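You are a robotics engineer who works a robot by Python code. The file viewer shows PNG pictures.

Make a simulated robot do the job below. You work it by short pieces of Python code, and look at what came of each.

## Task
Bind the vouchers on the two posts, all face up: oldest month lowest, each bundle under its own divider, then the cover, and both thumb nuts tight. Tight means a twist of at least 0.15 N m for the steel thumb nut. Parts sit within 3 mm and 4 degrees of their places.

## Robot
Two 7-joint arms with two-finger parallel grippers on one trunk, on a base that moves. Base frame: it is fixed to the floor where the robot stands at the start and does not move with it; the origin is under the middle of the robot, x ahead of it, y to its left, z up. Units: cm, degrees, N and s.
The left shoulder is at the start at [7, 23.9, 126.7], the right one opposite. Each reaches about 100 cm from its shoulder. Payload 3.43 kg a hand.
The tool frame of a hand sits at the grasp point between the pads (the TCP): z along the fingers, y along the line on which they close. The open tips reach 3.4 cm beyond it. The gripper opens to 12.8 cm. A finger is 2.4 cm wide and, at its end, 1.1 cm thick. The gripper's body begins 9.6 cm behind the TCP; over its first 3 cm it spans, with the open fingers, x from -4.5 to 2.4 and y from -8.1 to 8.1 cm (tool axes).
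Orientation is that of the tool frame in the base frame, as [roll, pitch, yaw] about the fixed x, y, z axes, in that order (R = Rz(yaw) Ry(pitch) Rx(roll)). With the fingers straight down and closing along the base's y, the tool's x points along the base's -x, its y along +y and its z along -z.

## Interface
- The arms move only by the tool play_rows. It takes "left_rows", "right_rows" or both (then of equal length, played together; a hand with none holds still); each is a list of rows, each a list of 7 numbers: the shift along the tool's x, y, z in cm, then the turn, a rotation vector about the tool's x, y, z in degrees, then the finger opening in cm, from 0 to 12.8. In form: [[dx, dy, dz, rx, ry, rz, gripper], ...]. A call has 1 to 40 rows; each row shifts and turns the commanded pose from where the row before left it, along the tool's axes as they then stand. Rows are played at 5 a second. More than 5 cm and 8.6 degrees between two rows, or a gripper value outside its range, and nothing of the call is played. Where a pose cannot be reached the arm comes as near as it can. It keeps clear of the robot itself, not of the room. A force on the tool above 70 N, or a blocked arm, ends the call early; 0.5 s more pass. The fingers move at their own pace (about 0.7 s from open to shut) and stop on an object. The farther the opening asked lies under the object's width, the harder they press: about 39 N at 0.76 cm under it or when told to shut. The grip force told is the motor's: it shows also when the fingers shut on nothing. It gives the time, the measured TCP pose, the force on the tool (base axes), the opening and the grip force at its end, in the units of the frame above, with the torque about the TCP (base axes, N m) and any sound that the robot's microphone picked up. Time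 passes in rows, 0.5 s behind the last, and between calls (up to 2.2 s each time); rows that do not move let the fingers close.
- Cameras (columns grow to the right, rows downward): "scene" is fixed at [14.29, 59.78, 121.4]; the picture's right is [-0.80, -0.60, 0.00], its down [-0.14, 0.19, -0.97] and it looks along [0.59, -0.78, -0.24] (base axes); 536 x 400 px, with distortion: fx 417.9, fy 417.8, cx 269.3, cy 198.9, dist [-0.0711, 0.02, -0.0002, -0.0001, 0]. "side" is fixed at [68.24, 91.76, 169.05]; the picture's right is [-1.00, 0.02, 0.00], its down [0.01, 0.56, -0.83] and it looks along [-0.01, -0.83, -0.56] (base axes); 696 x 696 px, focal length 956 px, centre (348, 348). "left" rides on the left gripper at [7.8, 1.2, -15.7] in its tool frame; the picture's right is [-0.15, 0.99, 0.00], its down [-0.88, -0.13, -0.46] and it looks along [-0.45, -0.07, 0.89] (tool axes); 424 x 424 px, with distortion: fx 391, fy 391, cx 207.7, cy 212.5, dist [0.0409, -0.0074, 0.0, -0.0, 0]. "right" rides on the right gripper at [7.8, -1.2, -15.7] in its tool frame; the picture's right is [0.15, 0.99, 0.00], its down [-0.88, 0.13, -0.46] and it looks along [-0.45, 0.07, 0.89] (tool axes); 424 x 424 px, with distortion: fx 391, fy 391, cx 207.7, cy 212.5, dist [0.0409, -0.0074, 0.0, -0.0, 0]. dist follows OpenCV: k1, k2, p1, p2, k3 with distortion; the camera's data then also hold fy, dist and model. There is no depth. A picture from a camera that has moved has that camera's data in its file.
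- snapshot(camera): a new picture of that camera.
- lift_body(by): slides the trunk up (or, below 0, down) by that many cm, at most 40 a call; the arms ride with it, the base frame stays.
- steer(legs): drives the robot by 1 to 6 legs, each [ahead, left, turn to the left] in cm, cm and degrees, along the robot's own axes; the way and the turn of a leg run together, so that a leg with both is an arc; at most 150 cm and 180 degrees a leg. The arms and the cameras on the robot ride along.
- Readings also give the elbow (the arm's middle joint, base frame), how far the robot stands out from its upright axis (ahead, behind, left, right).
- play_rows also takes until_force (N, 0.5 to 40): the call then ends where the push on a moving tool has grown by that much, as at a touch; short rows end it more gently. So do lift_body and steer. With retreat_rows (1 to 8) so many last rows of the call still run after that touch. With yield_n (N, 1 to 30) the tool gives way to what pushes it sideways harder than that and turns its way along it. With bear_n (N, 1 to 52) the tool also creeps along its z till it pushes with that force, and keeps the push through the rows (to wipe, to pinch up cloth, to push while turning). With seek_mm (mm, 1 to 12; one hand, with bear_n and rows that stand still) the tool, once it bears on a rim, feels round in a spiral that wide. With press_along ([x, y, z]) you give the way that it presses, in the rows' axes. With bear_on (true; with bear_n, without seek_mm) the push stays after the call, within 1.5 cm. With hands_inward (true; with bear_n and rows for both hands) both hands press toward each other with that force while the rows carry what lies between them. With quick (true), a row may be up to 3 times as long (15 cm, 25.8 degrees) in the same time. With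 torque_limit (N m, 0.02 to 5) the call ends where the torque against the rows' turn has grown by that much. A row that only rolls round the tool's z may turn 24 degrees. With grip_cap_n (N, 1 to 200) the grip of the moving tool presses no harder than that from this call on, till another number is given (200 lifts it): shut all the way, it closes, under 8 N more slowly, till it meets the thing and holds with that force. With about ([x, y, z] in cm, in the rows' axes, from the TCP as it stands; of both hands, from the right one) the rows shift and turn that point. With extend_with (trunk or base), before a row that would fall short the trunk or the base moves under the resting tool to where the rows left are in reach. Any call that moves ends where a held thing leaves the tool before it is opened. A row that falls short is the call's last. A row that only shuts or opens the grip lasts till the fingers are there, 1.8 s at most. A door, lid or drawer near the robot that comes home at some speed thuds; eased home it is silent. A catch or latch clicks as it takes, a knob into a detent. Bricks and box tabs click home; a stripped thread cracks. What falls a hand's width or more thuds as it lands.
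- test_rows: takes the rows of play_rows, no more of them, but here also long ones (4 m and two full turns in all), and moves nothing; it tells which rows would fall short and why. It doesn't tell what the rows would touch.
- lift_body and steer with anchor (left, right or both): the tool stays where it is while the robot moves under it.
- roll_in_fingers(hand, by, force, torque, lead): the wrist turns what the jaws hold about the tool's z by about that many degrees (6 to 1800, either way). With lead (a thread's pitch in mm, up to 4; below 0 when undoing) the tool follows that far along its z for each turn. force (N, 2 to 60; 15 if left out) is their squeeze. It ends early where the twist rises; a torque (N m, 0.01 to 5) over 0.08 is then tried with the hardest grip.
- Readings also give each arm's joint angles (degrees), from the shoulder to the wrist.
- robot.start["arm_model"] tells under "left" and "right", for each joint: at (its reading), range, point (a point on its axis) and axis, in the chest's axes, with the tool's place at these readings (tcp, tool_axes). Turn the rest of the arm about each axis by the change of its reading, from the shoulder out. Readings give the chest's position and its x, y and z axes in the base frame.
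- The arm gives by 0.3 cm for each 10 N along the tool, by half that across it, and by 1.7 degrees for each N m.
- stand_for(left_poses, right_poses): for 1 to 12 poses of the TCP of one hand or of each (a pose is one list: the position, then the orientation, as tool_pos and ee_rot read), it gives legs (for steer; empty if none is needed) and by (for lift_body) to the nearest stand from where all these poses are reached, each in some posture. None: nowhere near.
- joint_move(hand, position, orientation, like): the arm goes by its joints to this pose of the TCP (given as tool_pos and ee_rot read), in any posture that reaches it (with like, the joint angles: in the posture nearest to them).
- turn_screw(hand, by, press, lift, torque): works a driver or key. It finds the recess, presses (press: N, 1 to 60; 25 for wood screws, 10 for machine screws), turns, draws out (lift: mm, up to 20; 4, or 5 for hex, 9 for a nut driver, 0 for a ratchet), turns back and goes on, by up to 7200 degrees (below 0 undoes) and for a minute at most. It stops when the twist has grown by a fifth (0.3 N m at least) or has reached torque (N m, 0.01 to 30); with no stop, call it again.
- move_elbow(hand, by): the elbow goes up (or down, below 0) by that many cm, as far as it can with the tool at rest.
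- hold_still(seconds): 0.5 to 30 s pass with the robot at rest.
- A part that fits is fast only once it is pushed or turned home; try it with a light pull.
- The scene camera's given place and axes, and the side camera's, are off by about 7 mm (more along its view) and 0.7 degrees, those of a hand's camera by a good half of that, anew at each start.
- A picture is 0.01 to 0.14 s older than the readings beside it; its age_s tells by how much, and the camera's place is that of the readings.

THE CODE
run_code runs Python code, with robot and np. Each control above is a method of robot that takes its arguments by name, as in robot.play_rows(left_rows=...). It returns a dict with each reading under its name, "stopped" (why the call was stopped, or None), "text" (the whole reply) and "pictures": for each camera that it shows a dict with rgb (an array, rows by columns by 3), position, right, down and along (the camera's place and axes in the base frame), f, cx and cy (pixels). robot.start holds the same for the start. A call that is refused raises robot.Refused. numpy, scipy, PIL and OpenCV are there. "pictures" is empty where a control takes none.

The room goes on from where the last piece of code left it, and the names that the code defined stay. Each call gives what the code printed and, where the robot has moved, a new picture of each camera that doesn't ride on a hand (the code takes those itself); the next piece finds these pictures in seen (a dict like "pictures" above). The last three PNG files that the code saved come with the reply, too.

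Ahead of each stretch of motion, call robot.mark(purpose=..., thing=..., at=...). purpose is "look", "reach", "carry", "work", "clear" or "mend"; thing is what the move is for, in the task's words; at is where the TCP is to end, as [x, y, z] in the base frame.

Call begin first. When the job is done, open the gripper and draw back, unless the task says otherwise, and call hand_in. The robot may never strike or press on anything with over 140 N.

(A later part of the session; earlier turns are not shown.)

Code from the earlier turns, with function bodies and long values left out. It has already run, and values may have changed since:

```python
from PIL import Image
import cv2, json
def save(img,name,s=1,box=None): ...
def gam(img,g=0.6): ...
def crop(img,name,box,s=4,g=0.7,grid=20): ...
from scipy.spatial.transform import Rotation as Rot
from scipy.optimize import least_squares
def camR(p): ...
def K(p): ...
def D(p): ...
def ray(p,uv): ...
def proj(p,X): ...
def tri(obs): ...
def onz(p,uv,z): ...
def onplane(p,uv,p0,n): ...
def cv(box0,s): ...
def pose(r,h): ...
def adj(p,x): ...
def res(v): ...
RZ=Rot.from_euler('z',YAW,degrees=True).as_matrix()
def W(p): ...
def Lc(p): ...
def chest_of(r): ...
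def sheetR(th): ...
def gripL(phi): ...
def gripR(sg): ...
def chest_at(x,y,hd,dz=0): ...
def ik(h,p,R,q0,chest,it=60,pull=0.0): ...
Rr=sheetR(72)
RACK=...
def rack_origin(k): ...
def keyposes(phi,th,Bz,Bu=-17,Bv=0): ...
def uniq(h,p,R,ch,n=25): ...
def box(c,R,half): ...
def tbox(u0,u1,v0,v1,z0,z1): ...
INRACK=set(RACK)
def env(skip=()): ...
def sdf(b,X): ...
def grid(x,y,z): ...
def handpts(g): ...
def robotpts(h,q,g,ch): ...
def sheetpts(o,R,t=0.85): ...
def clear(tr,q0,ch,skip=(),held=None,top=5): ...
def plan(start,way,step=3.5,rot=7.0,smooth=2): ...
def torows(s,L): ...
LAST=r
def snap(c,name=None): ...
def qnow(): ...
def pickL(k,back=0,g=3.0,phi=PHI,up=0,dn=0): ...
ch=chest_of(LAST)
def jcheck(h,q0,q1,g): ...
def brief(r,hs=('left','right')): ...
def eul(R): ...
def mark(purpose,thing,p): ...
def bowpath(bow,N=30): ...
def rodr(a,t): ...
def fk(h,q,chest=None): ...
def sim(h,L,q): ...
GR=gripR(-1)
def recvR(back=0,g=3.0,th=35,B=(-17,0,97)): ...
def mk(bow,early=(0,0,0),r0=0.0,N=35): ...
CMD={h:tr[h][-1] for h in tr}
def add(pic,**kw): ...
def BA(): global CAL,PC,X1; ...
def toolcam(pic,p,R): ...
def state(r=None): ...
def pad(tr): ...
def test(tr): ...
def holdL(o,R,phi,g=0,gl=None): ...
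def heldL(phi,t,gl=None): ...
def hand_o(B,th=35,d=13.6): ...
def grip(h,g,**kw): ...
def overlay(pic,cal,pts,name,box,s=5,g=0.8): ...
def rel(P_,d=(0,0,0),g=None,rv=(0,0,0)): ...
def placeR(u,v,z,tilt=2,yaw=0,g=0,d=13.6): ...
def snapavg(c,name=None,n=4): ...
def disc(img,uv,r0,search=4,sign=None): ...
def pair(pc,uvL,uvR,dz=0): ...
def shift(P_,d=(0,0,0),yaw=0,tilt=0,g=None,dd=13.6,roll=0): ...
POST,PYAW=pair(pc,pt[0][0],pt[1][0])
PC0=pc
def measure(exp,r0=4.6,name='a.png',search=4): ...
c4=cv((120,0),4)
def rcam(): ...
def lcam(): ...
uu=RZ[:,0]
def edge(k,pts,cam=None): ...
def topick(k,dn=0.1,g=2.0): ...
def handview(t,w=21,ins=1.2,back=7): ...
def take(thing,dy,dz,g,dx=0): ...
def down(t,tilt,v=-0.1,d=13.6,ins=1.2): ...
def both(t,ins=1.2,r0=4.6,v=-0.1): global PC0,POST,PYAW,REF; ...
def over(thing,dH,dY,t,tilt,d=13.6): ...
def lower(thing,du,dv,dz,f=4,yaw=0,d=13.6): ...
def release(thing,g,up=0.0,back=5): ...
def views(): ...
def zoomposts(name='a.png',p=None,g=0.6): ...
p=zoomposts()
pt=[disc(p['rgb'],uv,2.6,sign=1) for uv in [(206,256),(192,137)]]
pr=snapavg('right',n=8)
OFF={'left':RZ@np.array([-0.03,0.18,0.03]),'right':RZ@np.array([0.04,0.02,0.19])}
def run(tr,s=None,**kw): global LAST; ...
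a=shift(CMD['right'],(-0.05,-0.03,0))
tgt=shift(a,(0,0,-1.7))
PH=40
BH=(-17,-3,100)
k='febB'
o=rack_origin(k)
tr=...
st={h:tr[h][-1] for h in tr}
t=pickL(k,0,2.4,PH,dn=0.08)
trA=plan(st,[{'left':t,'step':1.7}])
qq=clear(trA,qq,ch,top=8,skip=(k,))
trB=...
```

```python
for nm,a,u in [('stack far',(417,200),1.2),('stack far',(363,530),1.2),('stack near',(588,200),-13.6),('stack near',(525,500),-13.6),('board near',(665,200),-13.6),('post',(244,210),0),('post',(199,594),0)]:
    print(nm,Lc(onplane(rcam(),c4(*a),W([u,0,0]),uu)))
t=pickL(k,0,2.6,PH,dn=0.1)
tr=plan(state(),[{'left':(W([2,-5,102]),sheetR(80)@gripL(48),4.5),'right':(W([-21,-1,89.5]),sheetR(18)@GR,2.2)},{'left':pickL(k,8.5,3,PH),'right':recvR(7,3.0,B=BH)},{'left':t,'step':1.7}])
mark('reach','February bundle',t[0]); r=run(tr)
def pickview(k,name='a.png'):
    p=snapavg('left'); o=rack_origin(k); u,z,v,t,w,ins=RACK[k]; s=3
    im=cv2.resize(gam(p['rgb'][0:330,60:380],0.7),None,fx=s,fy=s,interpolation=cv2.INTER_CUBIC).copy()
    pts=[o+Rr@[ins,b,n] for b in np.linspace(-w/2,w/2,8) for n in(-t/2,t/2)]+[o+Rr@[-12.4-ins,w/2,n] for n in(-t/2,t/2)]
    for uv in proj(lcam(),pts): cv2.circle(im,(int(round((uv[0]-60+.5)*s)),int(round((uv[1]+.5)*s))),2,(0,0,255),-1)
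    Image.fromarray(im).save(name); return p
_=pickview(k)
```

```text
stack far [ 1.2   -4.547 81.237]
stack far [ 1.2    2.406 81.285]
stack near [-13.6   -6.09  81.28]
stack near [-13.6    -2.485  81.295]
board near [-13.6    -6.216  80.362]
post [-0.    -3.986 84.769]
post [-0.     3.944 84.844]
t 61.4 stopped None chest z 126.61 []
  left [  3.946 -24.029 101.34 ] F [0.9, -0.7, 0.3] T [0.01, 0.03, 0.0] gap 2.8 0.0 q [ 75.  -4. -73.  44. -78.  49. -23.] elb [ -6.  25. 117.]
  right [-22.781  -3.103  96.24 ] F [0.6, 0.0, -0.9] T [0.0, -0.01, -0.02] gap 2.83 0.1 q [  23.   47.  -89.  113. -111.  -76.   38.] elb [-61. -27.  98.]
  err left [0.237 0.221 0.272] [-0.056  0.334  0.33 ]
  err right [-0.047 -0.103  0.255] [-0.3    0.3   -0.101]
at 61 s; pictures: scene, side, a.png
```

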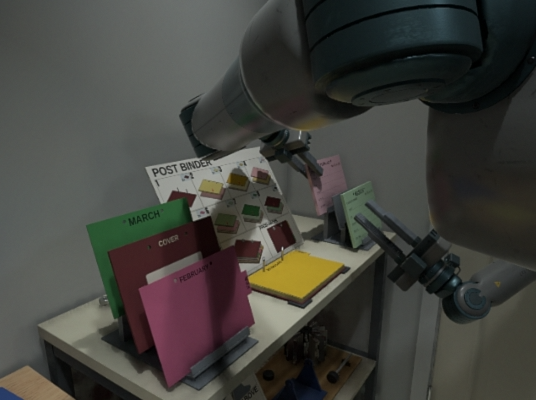

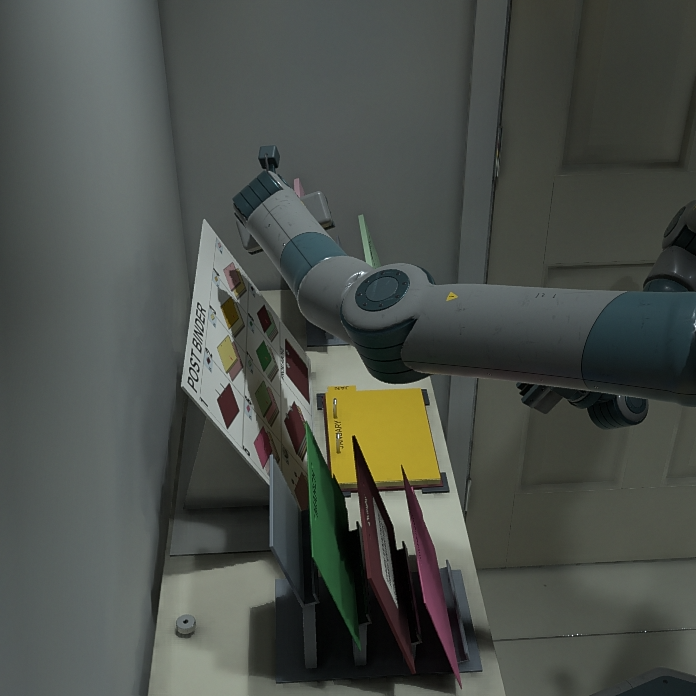

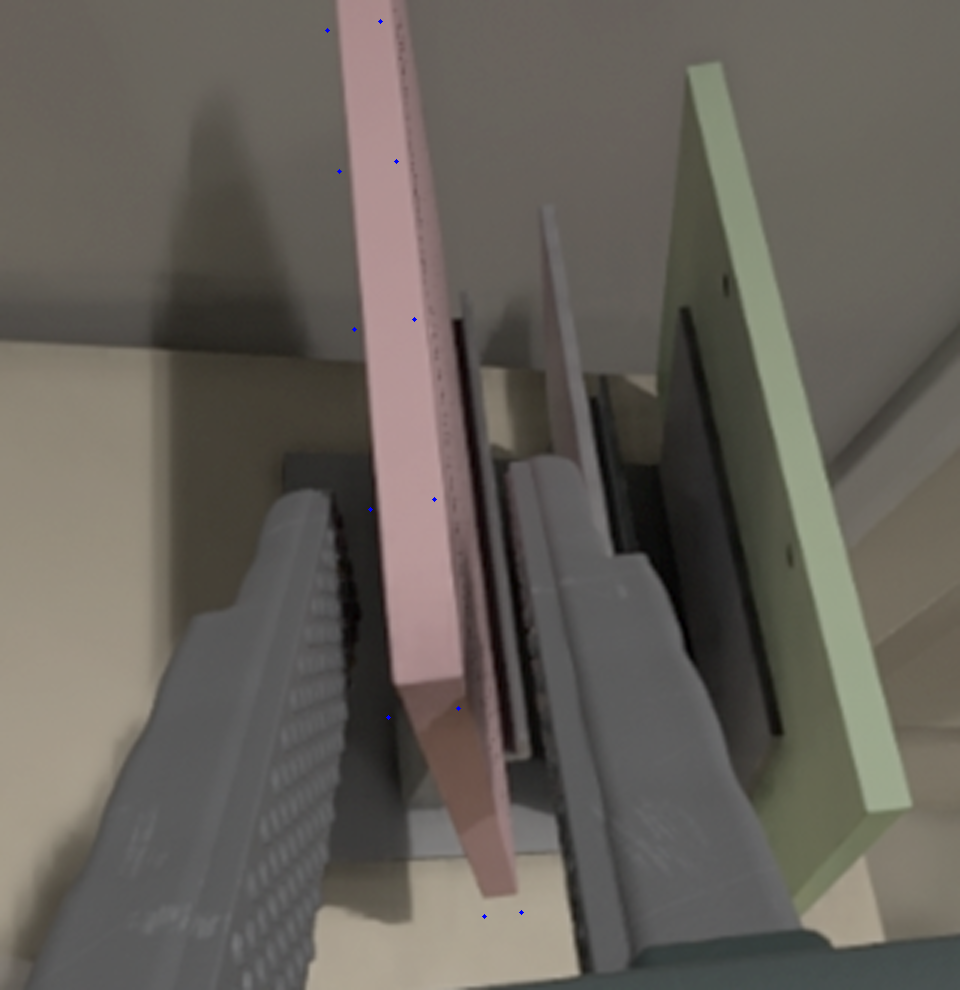

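```python
r=grip('left',0)
trB=plan(state(),[{'left':holdL(o+Rr@[3,0,0.25],Rr,PH),'step':1.5},{'left':holdL(o+Rr@[8,17,1.5],Rr,PH)},{'left':holdL(hand_o(BH),sheetR(35),PH),'rot':5.5}])
clear(trB,qnow(),ch,skip=(k,),held=heldL(PH,0.88),top=7)
if 0.45<r['left_finger_gap']<1.0 and test(trB):
    mark('carry','February bundle',trB['left'][-1][0]); INRACK.discard(k); r=run(trB)
    handview(0.88)
```

```text
t 61.9 stopped None chest z 126.61 []
  left [  3.936 -24.038 101.36 ] F [-0.1, 0.9, -0.2] T [0.03, -0.02, -0.04] gap 0.85 38.8 q [ 75.  -4. -73.  44. -78.  50. -23.] elb [ -6.  25. 117.]
  text: ['left_mean force: [-0.06, -0.23, 0.12]', 'right_mean force: [-0.04, -0.07, -0.05]']
  err left [0.226 0.212 0.292] [-0.055  0.334  0.23 ]
rows 18 [(('left', 'sheet', 'febB_sup'), 0.1, 0), (('left', 'sheet', 'febB_lip'), 0.3, 2), (('left', 'fing', 'febB_sup'), 1.1, 0), (('left', 'sheet', 'marB'), 1.8, 12), (('left', 'sheet', 'janB_sup'), 2.1, 5), (('left', 'sheet', 'wallR'), 3.0, 2), (('LR', 'sheet', 'fing'), 3.4, 17)]
left end [ 63.  38. -67. 102. -57.  52.   5.] min [ 63.  -6. -75.  40. -80.  51. -26.] max [ 78.  38. -67. 102. -57.  53.   5.] err 0.0
every row is in reach
t 66.4 stopped None chest z 126.68 []
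  left [ -6.052   6.236 107.71 ] F [-0.3, -0.4, -1.4] T [0.19, -0.1, 0.0] gap 0.86 39.5 q [ 63.  39. -66. 103. -57.  51.   5.] elb [ -1.  57. 112.]
  err left [0.054 0.436 0.081] [-0.171  0.124  0.087]
at 66 s; pictures: scene, side, a.png, b.png
```

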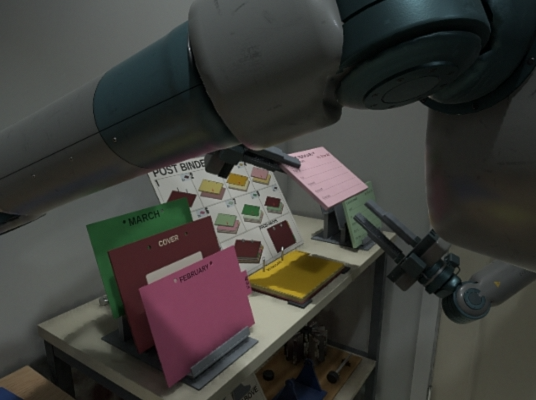

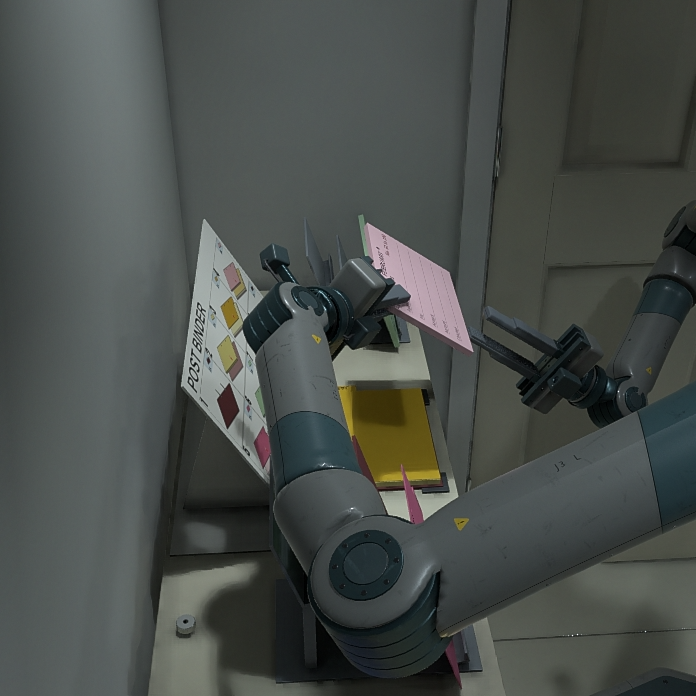

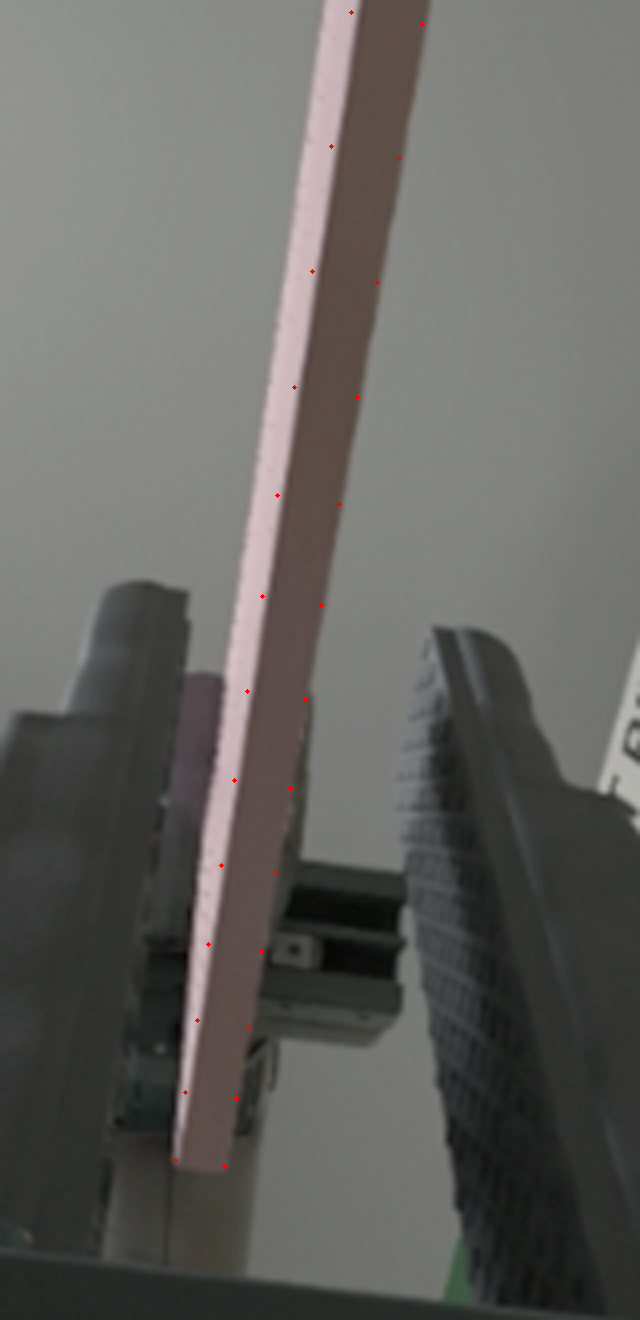

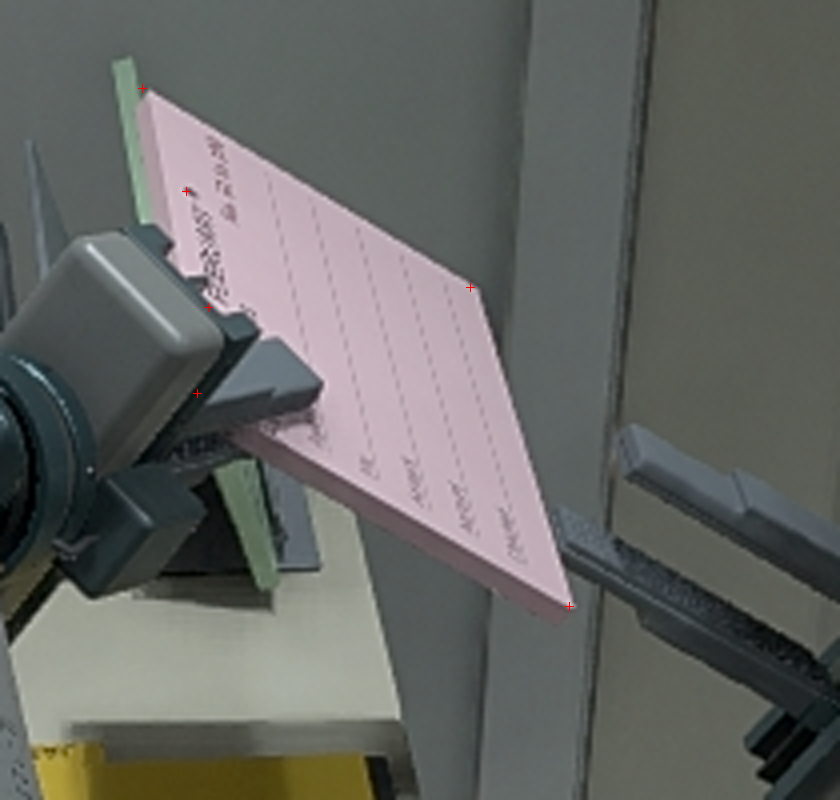

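```python
r=take('February bundle',0.03,-0.05,2.2)
tr=down(0.88,2)
if r['stopped'] is None and r['right_gripper_force']>30 and test(tr):
    mark('carry','February bundle',tr['right'][-1][0]); r=run(tr)
    dH,dY=both(0.88)
```

```text
t 68.5 stopped None chest z 126.67 []
  right [-17.002  -2.905 100.19 ] F [0.1, 0.2, 1.2] T [0.0, -0.01, 0.01] gap 0.85 39.3 q [  29.   44.  -86.  115. -103.  -70.   35.] elb [-58. -27.  98.]
  err right [0.022 0.095 0.243] [-0.3    0.3   -0.101]
t 68.5 stopped None chest z 126.67 []
  left [ -6.183   6.213 107.63 ] F [0.1, 0.6, -2.2] T [0.23, -0.09, -0.05] gap 0.86 39.1 q [ 63.  39. -66. 103. -57.  51.   5.] elb [ -1.  57. 112.]
rows 15 [(('right', 'sheet', 'posts'), 0.7, 14), (('LR', 'fing', 'sheet'), 1.0, 1), (('left', 'fing', 'sign'), 3.9, 14), (('right', 'fing', 'table'), 4.9, 14), (('right', 'fing', 'board'), 4.9, 14), (('right', 'sheet', 'board'), 5.2, 14)]
left end [  71.   29.  -84.   99. -104.   54.    4.] min [  63.   29.  -84.   95. -104.   52.   -4.] max [ 74.  44. -63. 102. -52.  63.   5.] err 0.0
right end [ 22.  44. -81. 120. -66. -53.  10.] min [  22.   44.  -86.  114. -104.  -70.   10.] max [ 29.  45. -81. 121. -66. -53.  36.] err 0.0
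every row is in reach
t 72.6 stopped None chest z 126.73 []
  left [-0.093  2.158 93.6  ] F [0.0, -0.4, -0.7] T [0.01, -0.03, -0.01] gap 6.46 0.1 q [  71.   30.  -84.  100. -105.   54.    5.] elb [  0.  50. 114.]
  right [-15.82   -0.125  86.99 ] F [-0.6, -0.9, 0.1] T [0.0, 0.18, 0.02] gap 0.85 39.0 q [ 27.  44. -88. 121. -66. -58.  12.] elb [-58. -26.  98.]
  err left [-0.093  0.158  0.1  ] [-0.263  0.151  0.191]
  err right [-0.028 -0.025  0.275] [-0.   0.3  0. ]
posts [(array([204.34, 256.57]), np.float64(2.65), np.float64(14.1)), (array([189.48, 137.36]), np.float64(2.02), np.float64(21.6))] [ 0.199 -0.371 84.81 ] -0.14
holes [(array([246.67, 249.02]), np.float64(4.99), np.float64(9.8)), (array([229.53, 122.33]), np.float64(4.53), np.float64(5.7))] [-2.593 -0.064  1.674] -0.28
at 73 s; pictures: scene, side, a.png, b.png
```

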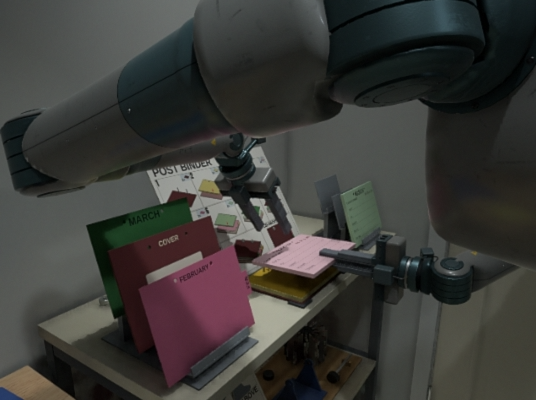

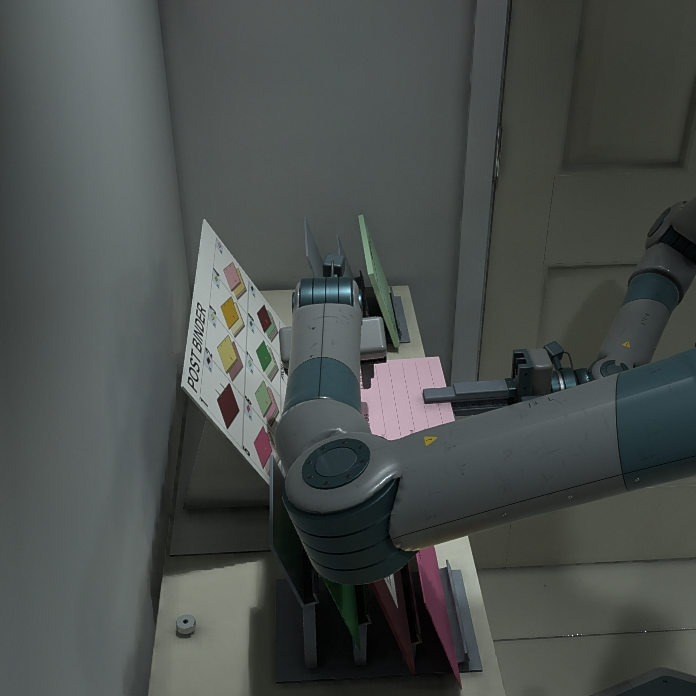

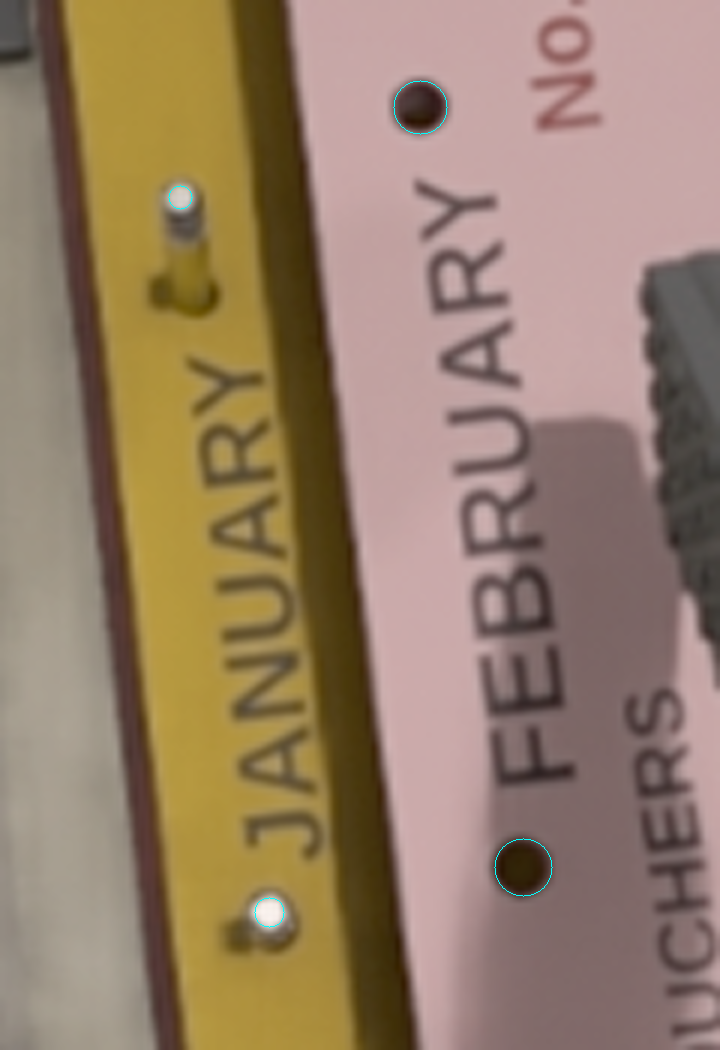

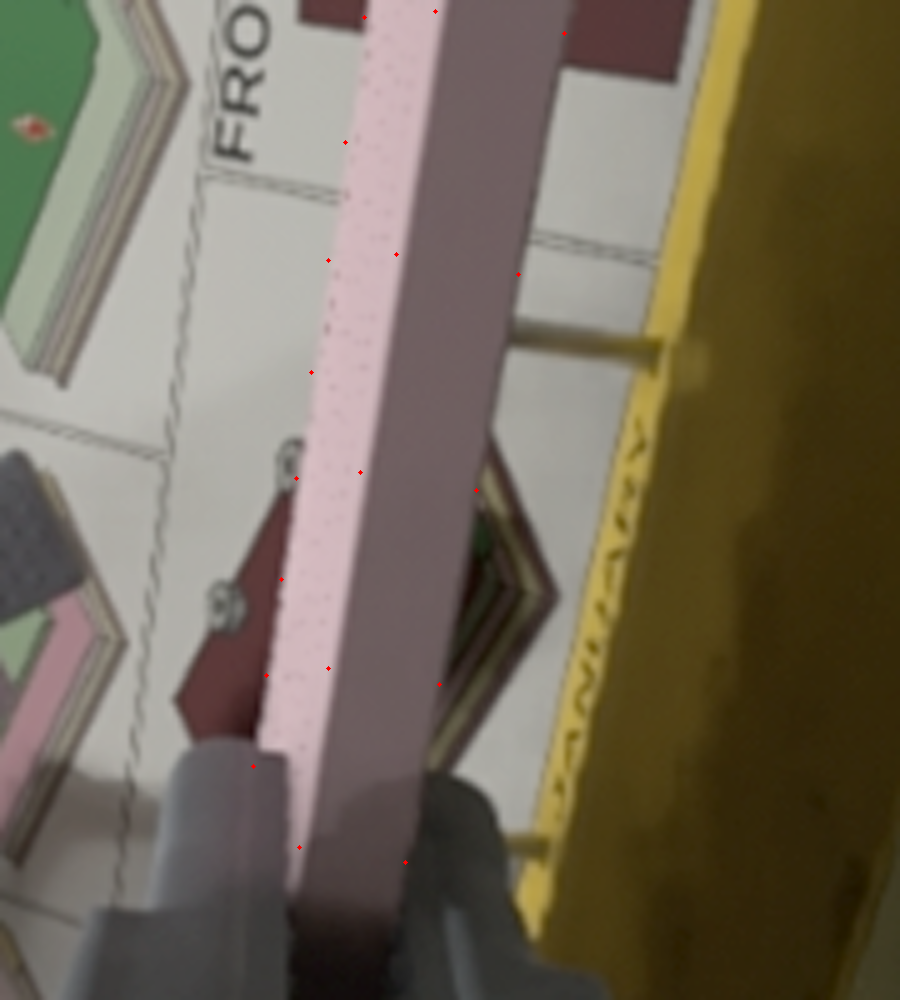

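```python
def disc2(img,uv,tip,r0):
    im=img.astype(float); yy,xx=np.mgrid[int(uv[1])-9:int(uv[1])+11,int(uv[0])-9:int(uv[0])+11]; m=np.hypot(xx-uv[0],yy-uv[1])<r0+3.2; xx=xx[m];yy=yy[m]; V=im[yy,xx]
    sg=lambda x,y,r:1/(1+np.exp((np.hypot(xx-x,yy-y)-r)/0.45))
    def res(v):
        w=sg(v[0],v[1],r0); t=sg(v[2],v[3],v[4]); A=np.stack([np.maximum(w-t,0),np.minimum(w,t),1-w],1)
        return np.r_[(A@np.linalg.lstsq(A,V,rcond=None)[0]-V).ravel(),(v[2:4]-tip)*8,(v[4]-3)*30]
    so=least_squares(res,[uv[0],uv[1],tip[0],tip[1],3]); return so.x,np.sqrt(np.mean(so.fun**2))
def measure(exp,name='a.png'):
    p=snapavg('left',n=6); out=[]; ims=[]
    for b,r0 in((4,4.75),(-4,4.45)):
        base=np.array([POST[0]-b*np.radians(PYAW),POST[1]+b,POST[2]]); tip=proj(PC0,W(base)); hole=proj(PC0,W([base[0],base[1],exp[2]]))
        v,e=disc2(p['rgb'],hole,tip,r0); out.append((v,tip,hole)); print('hole',v[:2]-hole,'tip',v[2:4]-tip,'r',round(v[4],1),'rms',round(e,1))
        x0,y0=int(hole[0])-14,int(hole[1])-14; im=cv2.resize(gam(p['rgb'][y0:y0+29,x0:x0+29],0.7),None,fx=16,fy=16,interpolation=cv2.INTER_CUBIC).copy()
        f=lambda q:(int((q[0]-x0+.5)*16),int((q[1]-y0+.5)*16))
        cv2.circle(im,f(v[:2]),int(r0*16),(0,255,255),1); cv2.drawMarker(im,f(v[2:4]),(255,0,0),0,14,1); ims.append(im)
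    sh=out[0][0][2:4]-out[0][1]
    e=[Lc(onz(PC0,v[:2]-sh,exp[2]))-Lc(onz(PC0,hole,exp[2])) for v,tip,hole in out]
    d=(e[0]+e[1])/2; y=np.degrees((e[1][0]-e[0][0])/8); print('off L,R',e,'mean',d,'yaw',round(y,2))
    Image.fromarray(np.hstack(ims)).save(name); return d,y,p
DD=13.25
d,y,p_=over('February bundle',dH,dY,0.88,2,d=DD)
```

```text
t 74.4 stopped None chest z 126.69 []
  right [-13.196  -0.117  86.41 ] F [-0.8, 1.1, 0.0] T [-0.03, 0.15, -0.02] gap 0.85 39.1 q [ 30.  42. -88. 118. -64. -57.  13.] elb [-56. -26.  97.]
  err right [-0.013 -0.017  0.19 ] [-0.001  0.3   -0.278]
hole [-0.853 -0.835] tip [ 0.19  -0.301] r 2.7 rms 6.8
hole [-0.021 -1.045] tip [0.628 0.056] r 3.0 rms 5.8
off L,R [array([ 0.059, -0.04 ,  0.   ]), array([ 0.007, -0.051,  0.   ])] mean [ 0.033 -0.046  0.   ] yaw -0.37
at 74 s; pictures: scene, side, a.png
```

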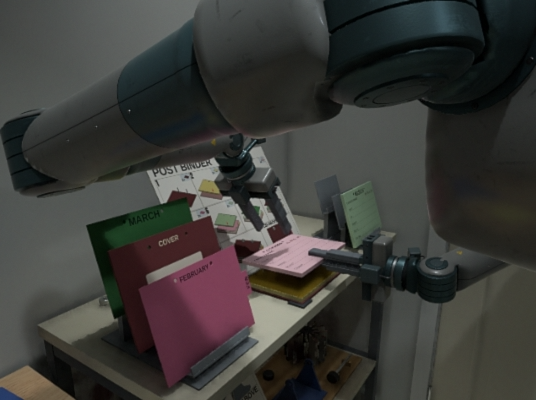

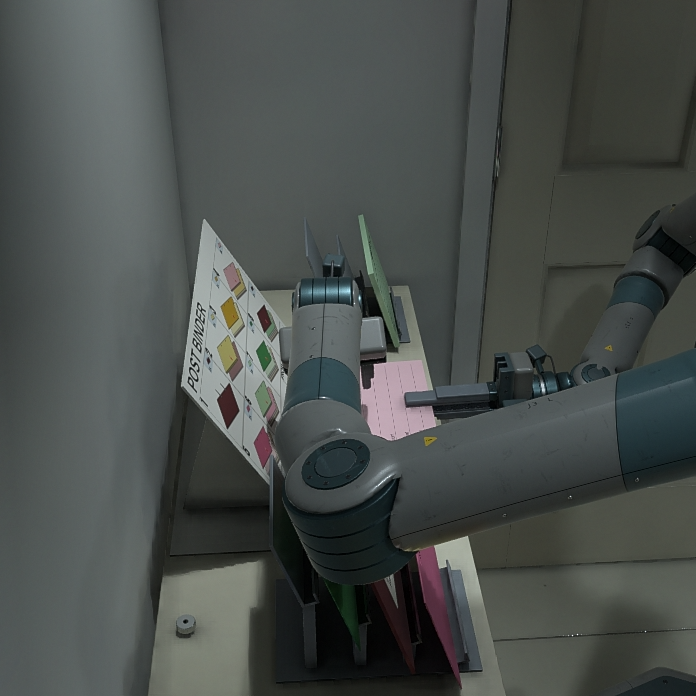

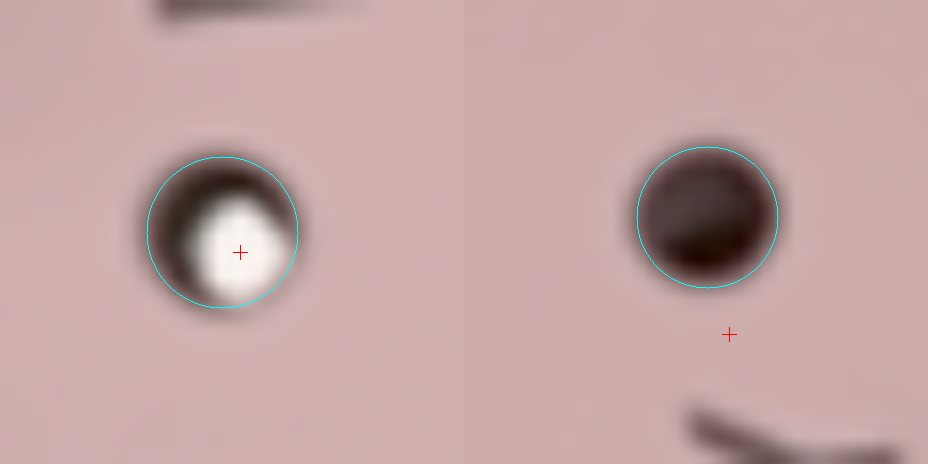

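```python
r=lower('February bundle',-0.02,0.035,2.7,6,d=DD)
if r['stopped'] is None and abs(r['right_ft_force'][2])<4: r=release('February bundle',1.5,back=5.2)
_=views()
```

```text
t 76.7 stopped stopped in row 8 (right hand): the force on the tool changed by as much as was asked; the commanded pose now lies on the row's line, as far along as the tool got chest z 126.68 []
  right [-13.249   0.007  84.78 ] F [-1.1, -0.7, 2.0] T [0.07, -0.36, -0.07] gap 0.85 38.6 q [ 28.  41. -88. 114. -69. -56.  17.] elb [-57. -26.  96.]
  short by [ 0.    0.   -1.07]
  err right [-0.046  0.072  0.19 ] [ 0.005 -1.4   -0.178]
at 77 s; pictures: scene, side, a.png, b.png
```

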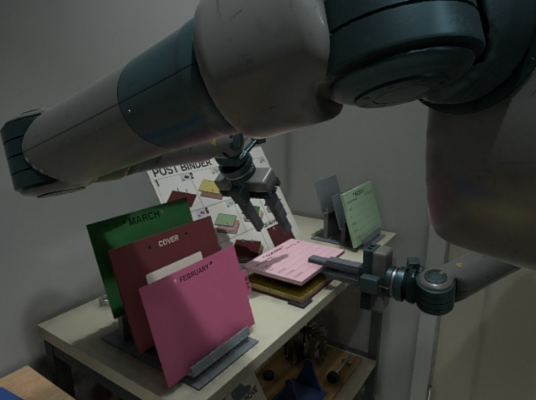

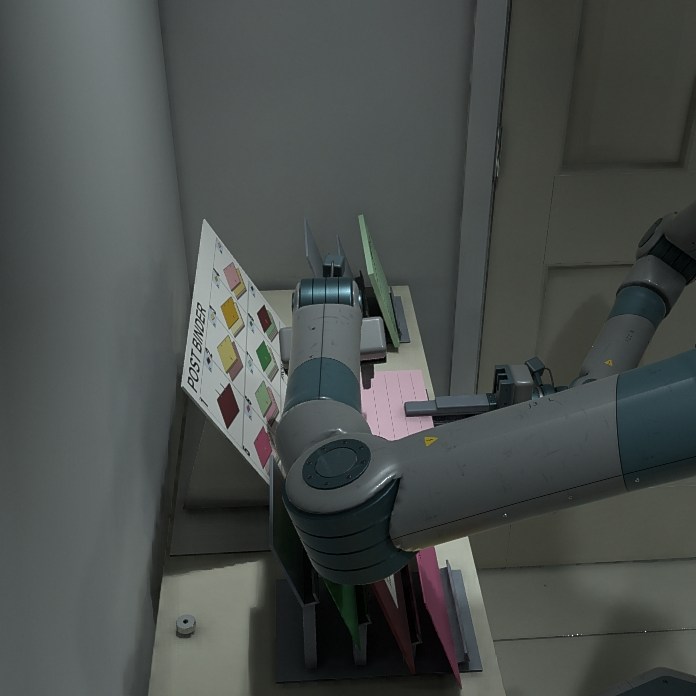

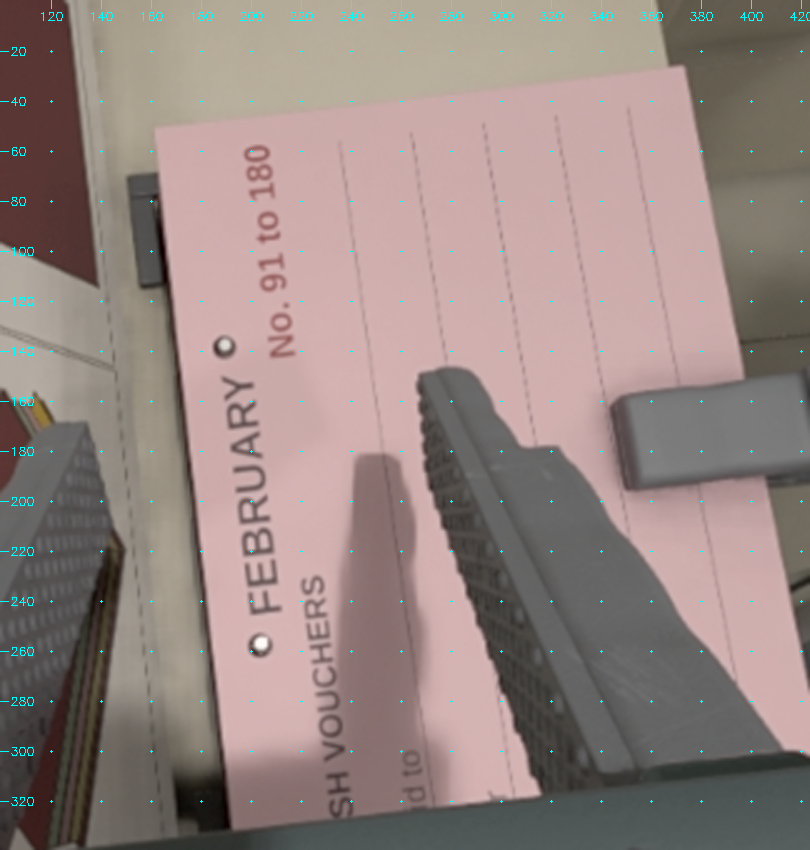

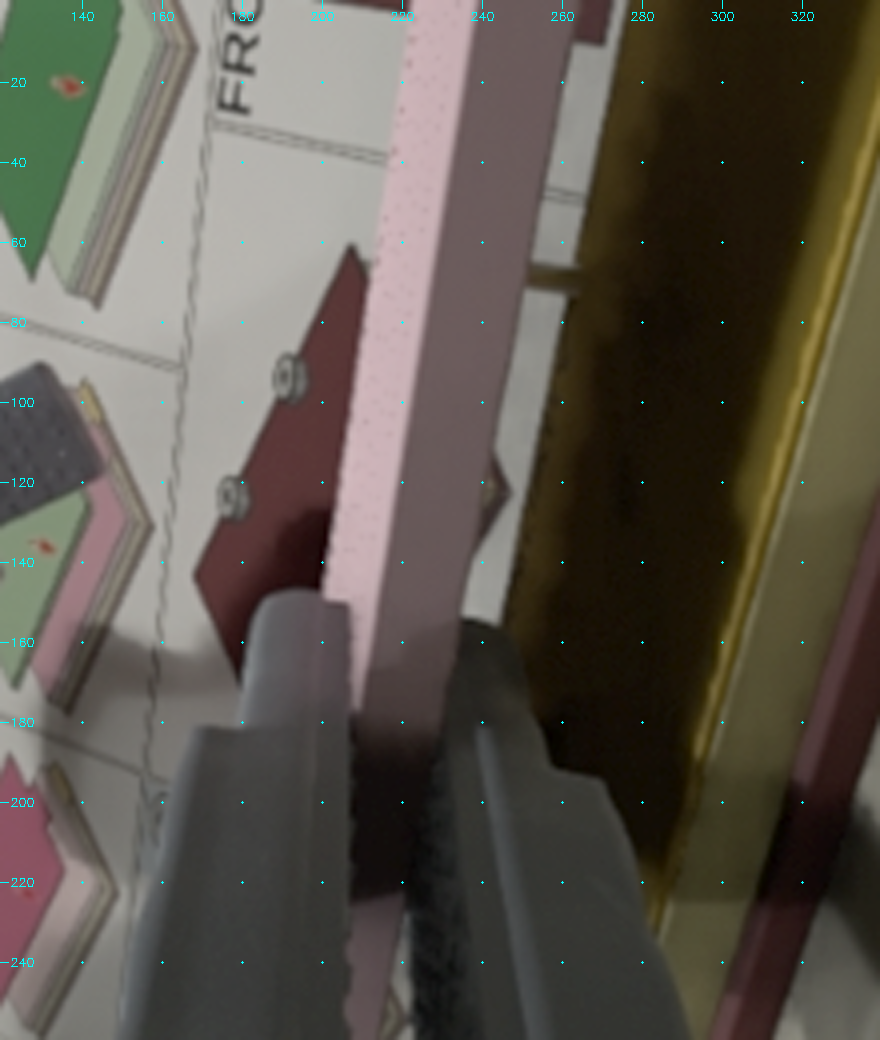

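```python
d,y,p_=measure(POST+[0,0,-0.1]); _=zoomposts('b.png')
```

```text
hole [-0.802  1.123] tip [-0.274  0.243] r 2.8 rms 7.1
hole [-0.325  0.599] tip [0.08  0.075] r 2.3 rms 5.5
off L,R [array([0.041, 0.051, 0.   ]), array([0.006, 0.024, 0.   ])] mean [0.024 0.038 0.   ] yaw -0.25
at 77 s; pictures: a.png, b.png
```

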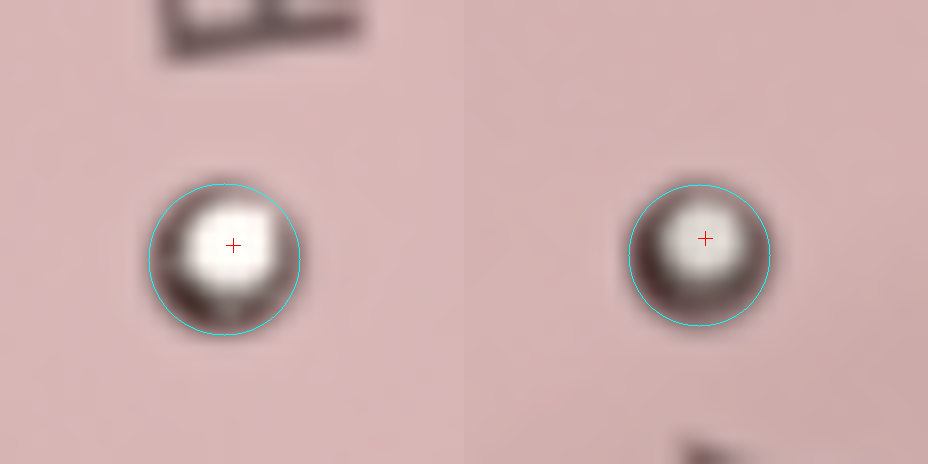

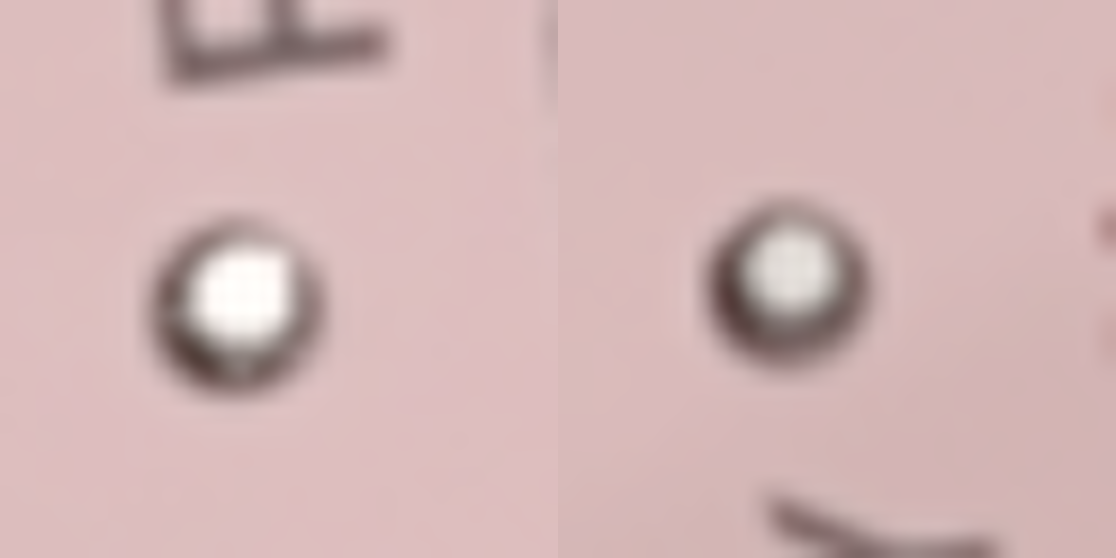

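```python
a=shift(CMD['right'],(-0.04,-0.055,0.08)); tgt=shift(a,(0,0,-1.13))
mark('carry','February bundle',tgt[0]); r=run(plan(state(),[{'right':a,'n':2},{'right':tgt,'step':0.3}],smooth=0),until_force=6)
_=views(); _=zoomposts('c.png')
```

```text
t 78.5 stopped stopped in row 6 (right hand): the force on the tool changed by as much as was asked; the commanded pose now lies on the row's line, as far along as the tool got chest z 126.68 []
  right [-13.348   0.032  84.59 ] F [-0.6, -0.4, 1.5] T [0.09, -0.27, -0.07] gap 0.86 39.5 q [ 27.  41. -88. 113. -71. -56.  18.] elb [-57. -25.  96.]
  short by [ 0.    0.   -0.86]
  err right [-0.105  0.152  0.19 ] [ 0.004 -2.3   -0.378]
at 79 s; pictures: scene, side, a.png, b.png, c.png
```

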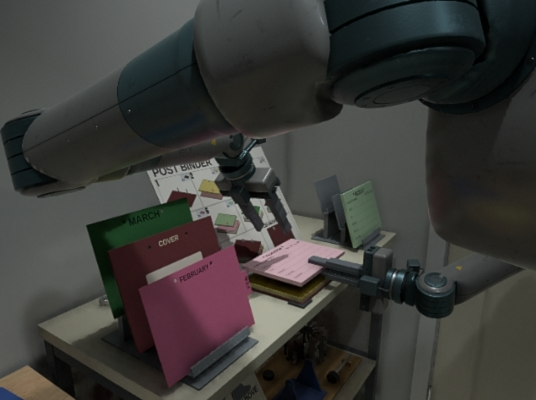

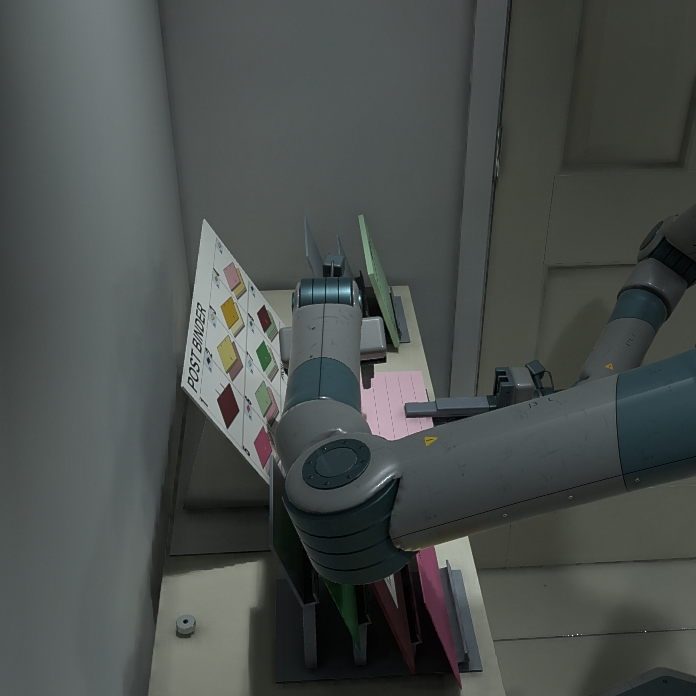

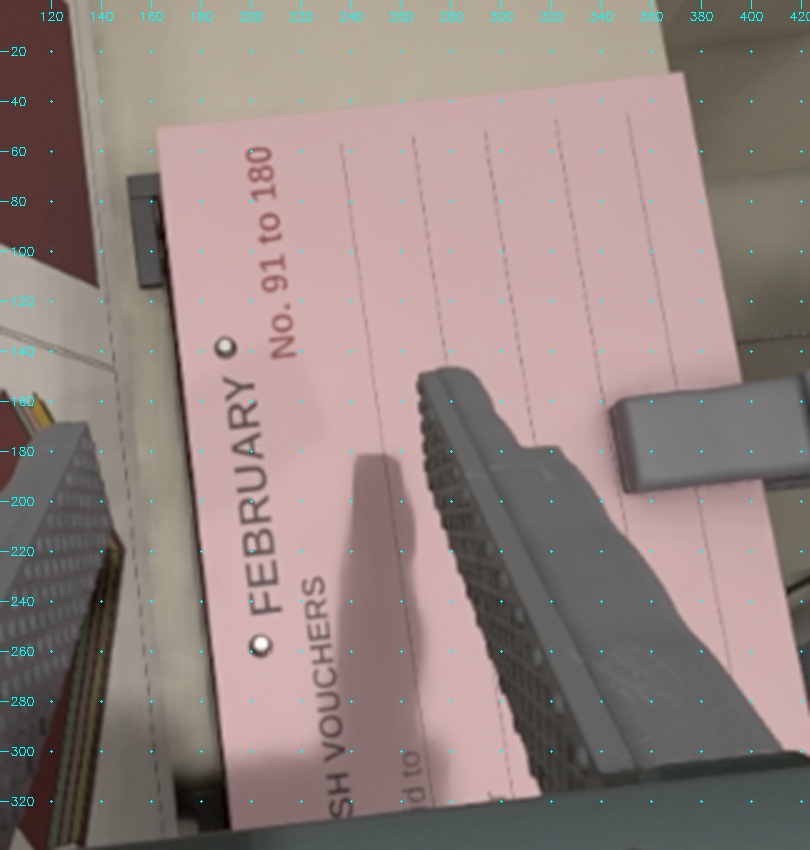

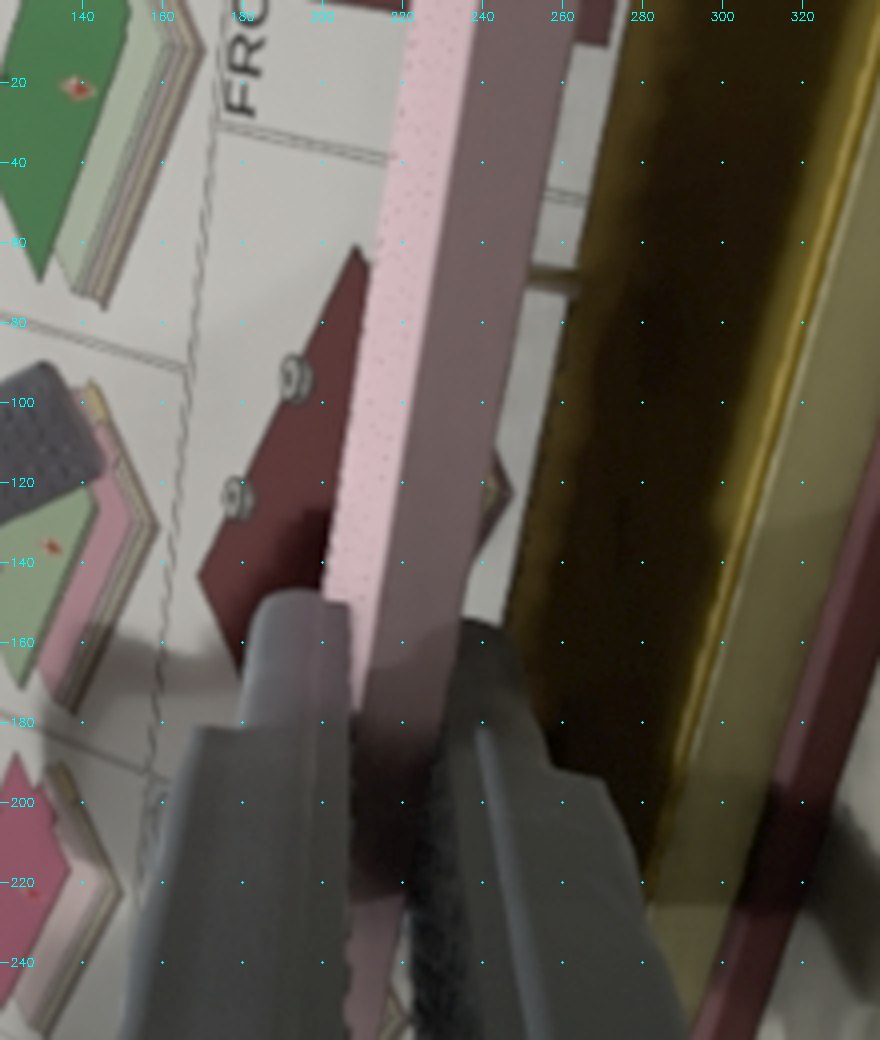

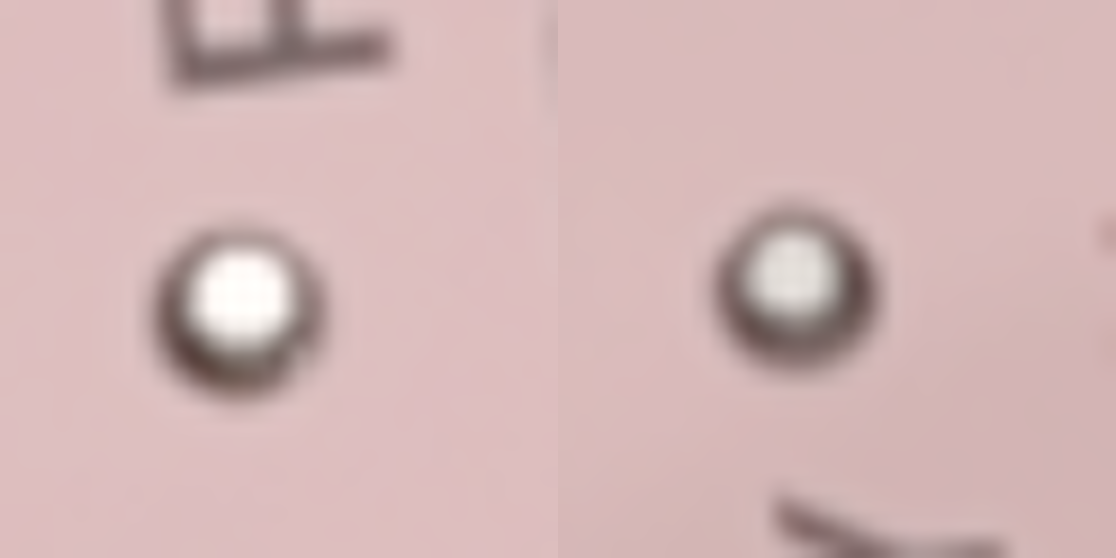

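```python
a=shift(CMD['right'],(0.0,-0.04,0.65))
mark('mend','February bundle',a[0]); r=run(plan(state(),[{'right':a,'n':3}],smooth=0))
d,y,p_=measure(POST+[0,0,0.0]); _=zoomposts('b.png')
```

```text
t 79.5 stopped None chest z 126.69 []
  right [-13.19   -0.007  85.15 ] F [-0.3, -0.2, -1.1] T [0.03, 0.15, -0.01] gap 0.85 38.2 q [ 28.  41. -87. 114. -69. -56.  16.] elb [-57. -25.  97.]
  err right [0.053 0.153 0.1  ] [-0.096 -1.6   -0.277]
hole [-0.692  0.684] tip [-0.035 -0.002] r 2.7 rms 6.7
hole [-0.274 -0.986] tip [0.174 0.065] r 2.3 rms 5.6
off L,R [array([0.047, 0.038, 0.   ]), array([ 0.008, -0.07 ,  0.   ])] mean [ 0.027 -0.016  0.   ] yaw -0.28
at 80 s; pictures: scene, side, a.png, b.png
```

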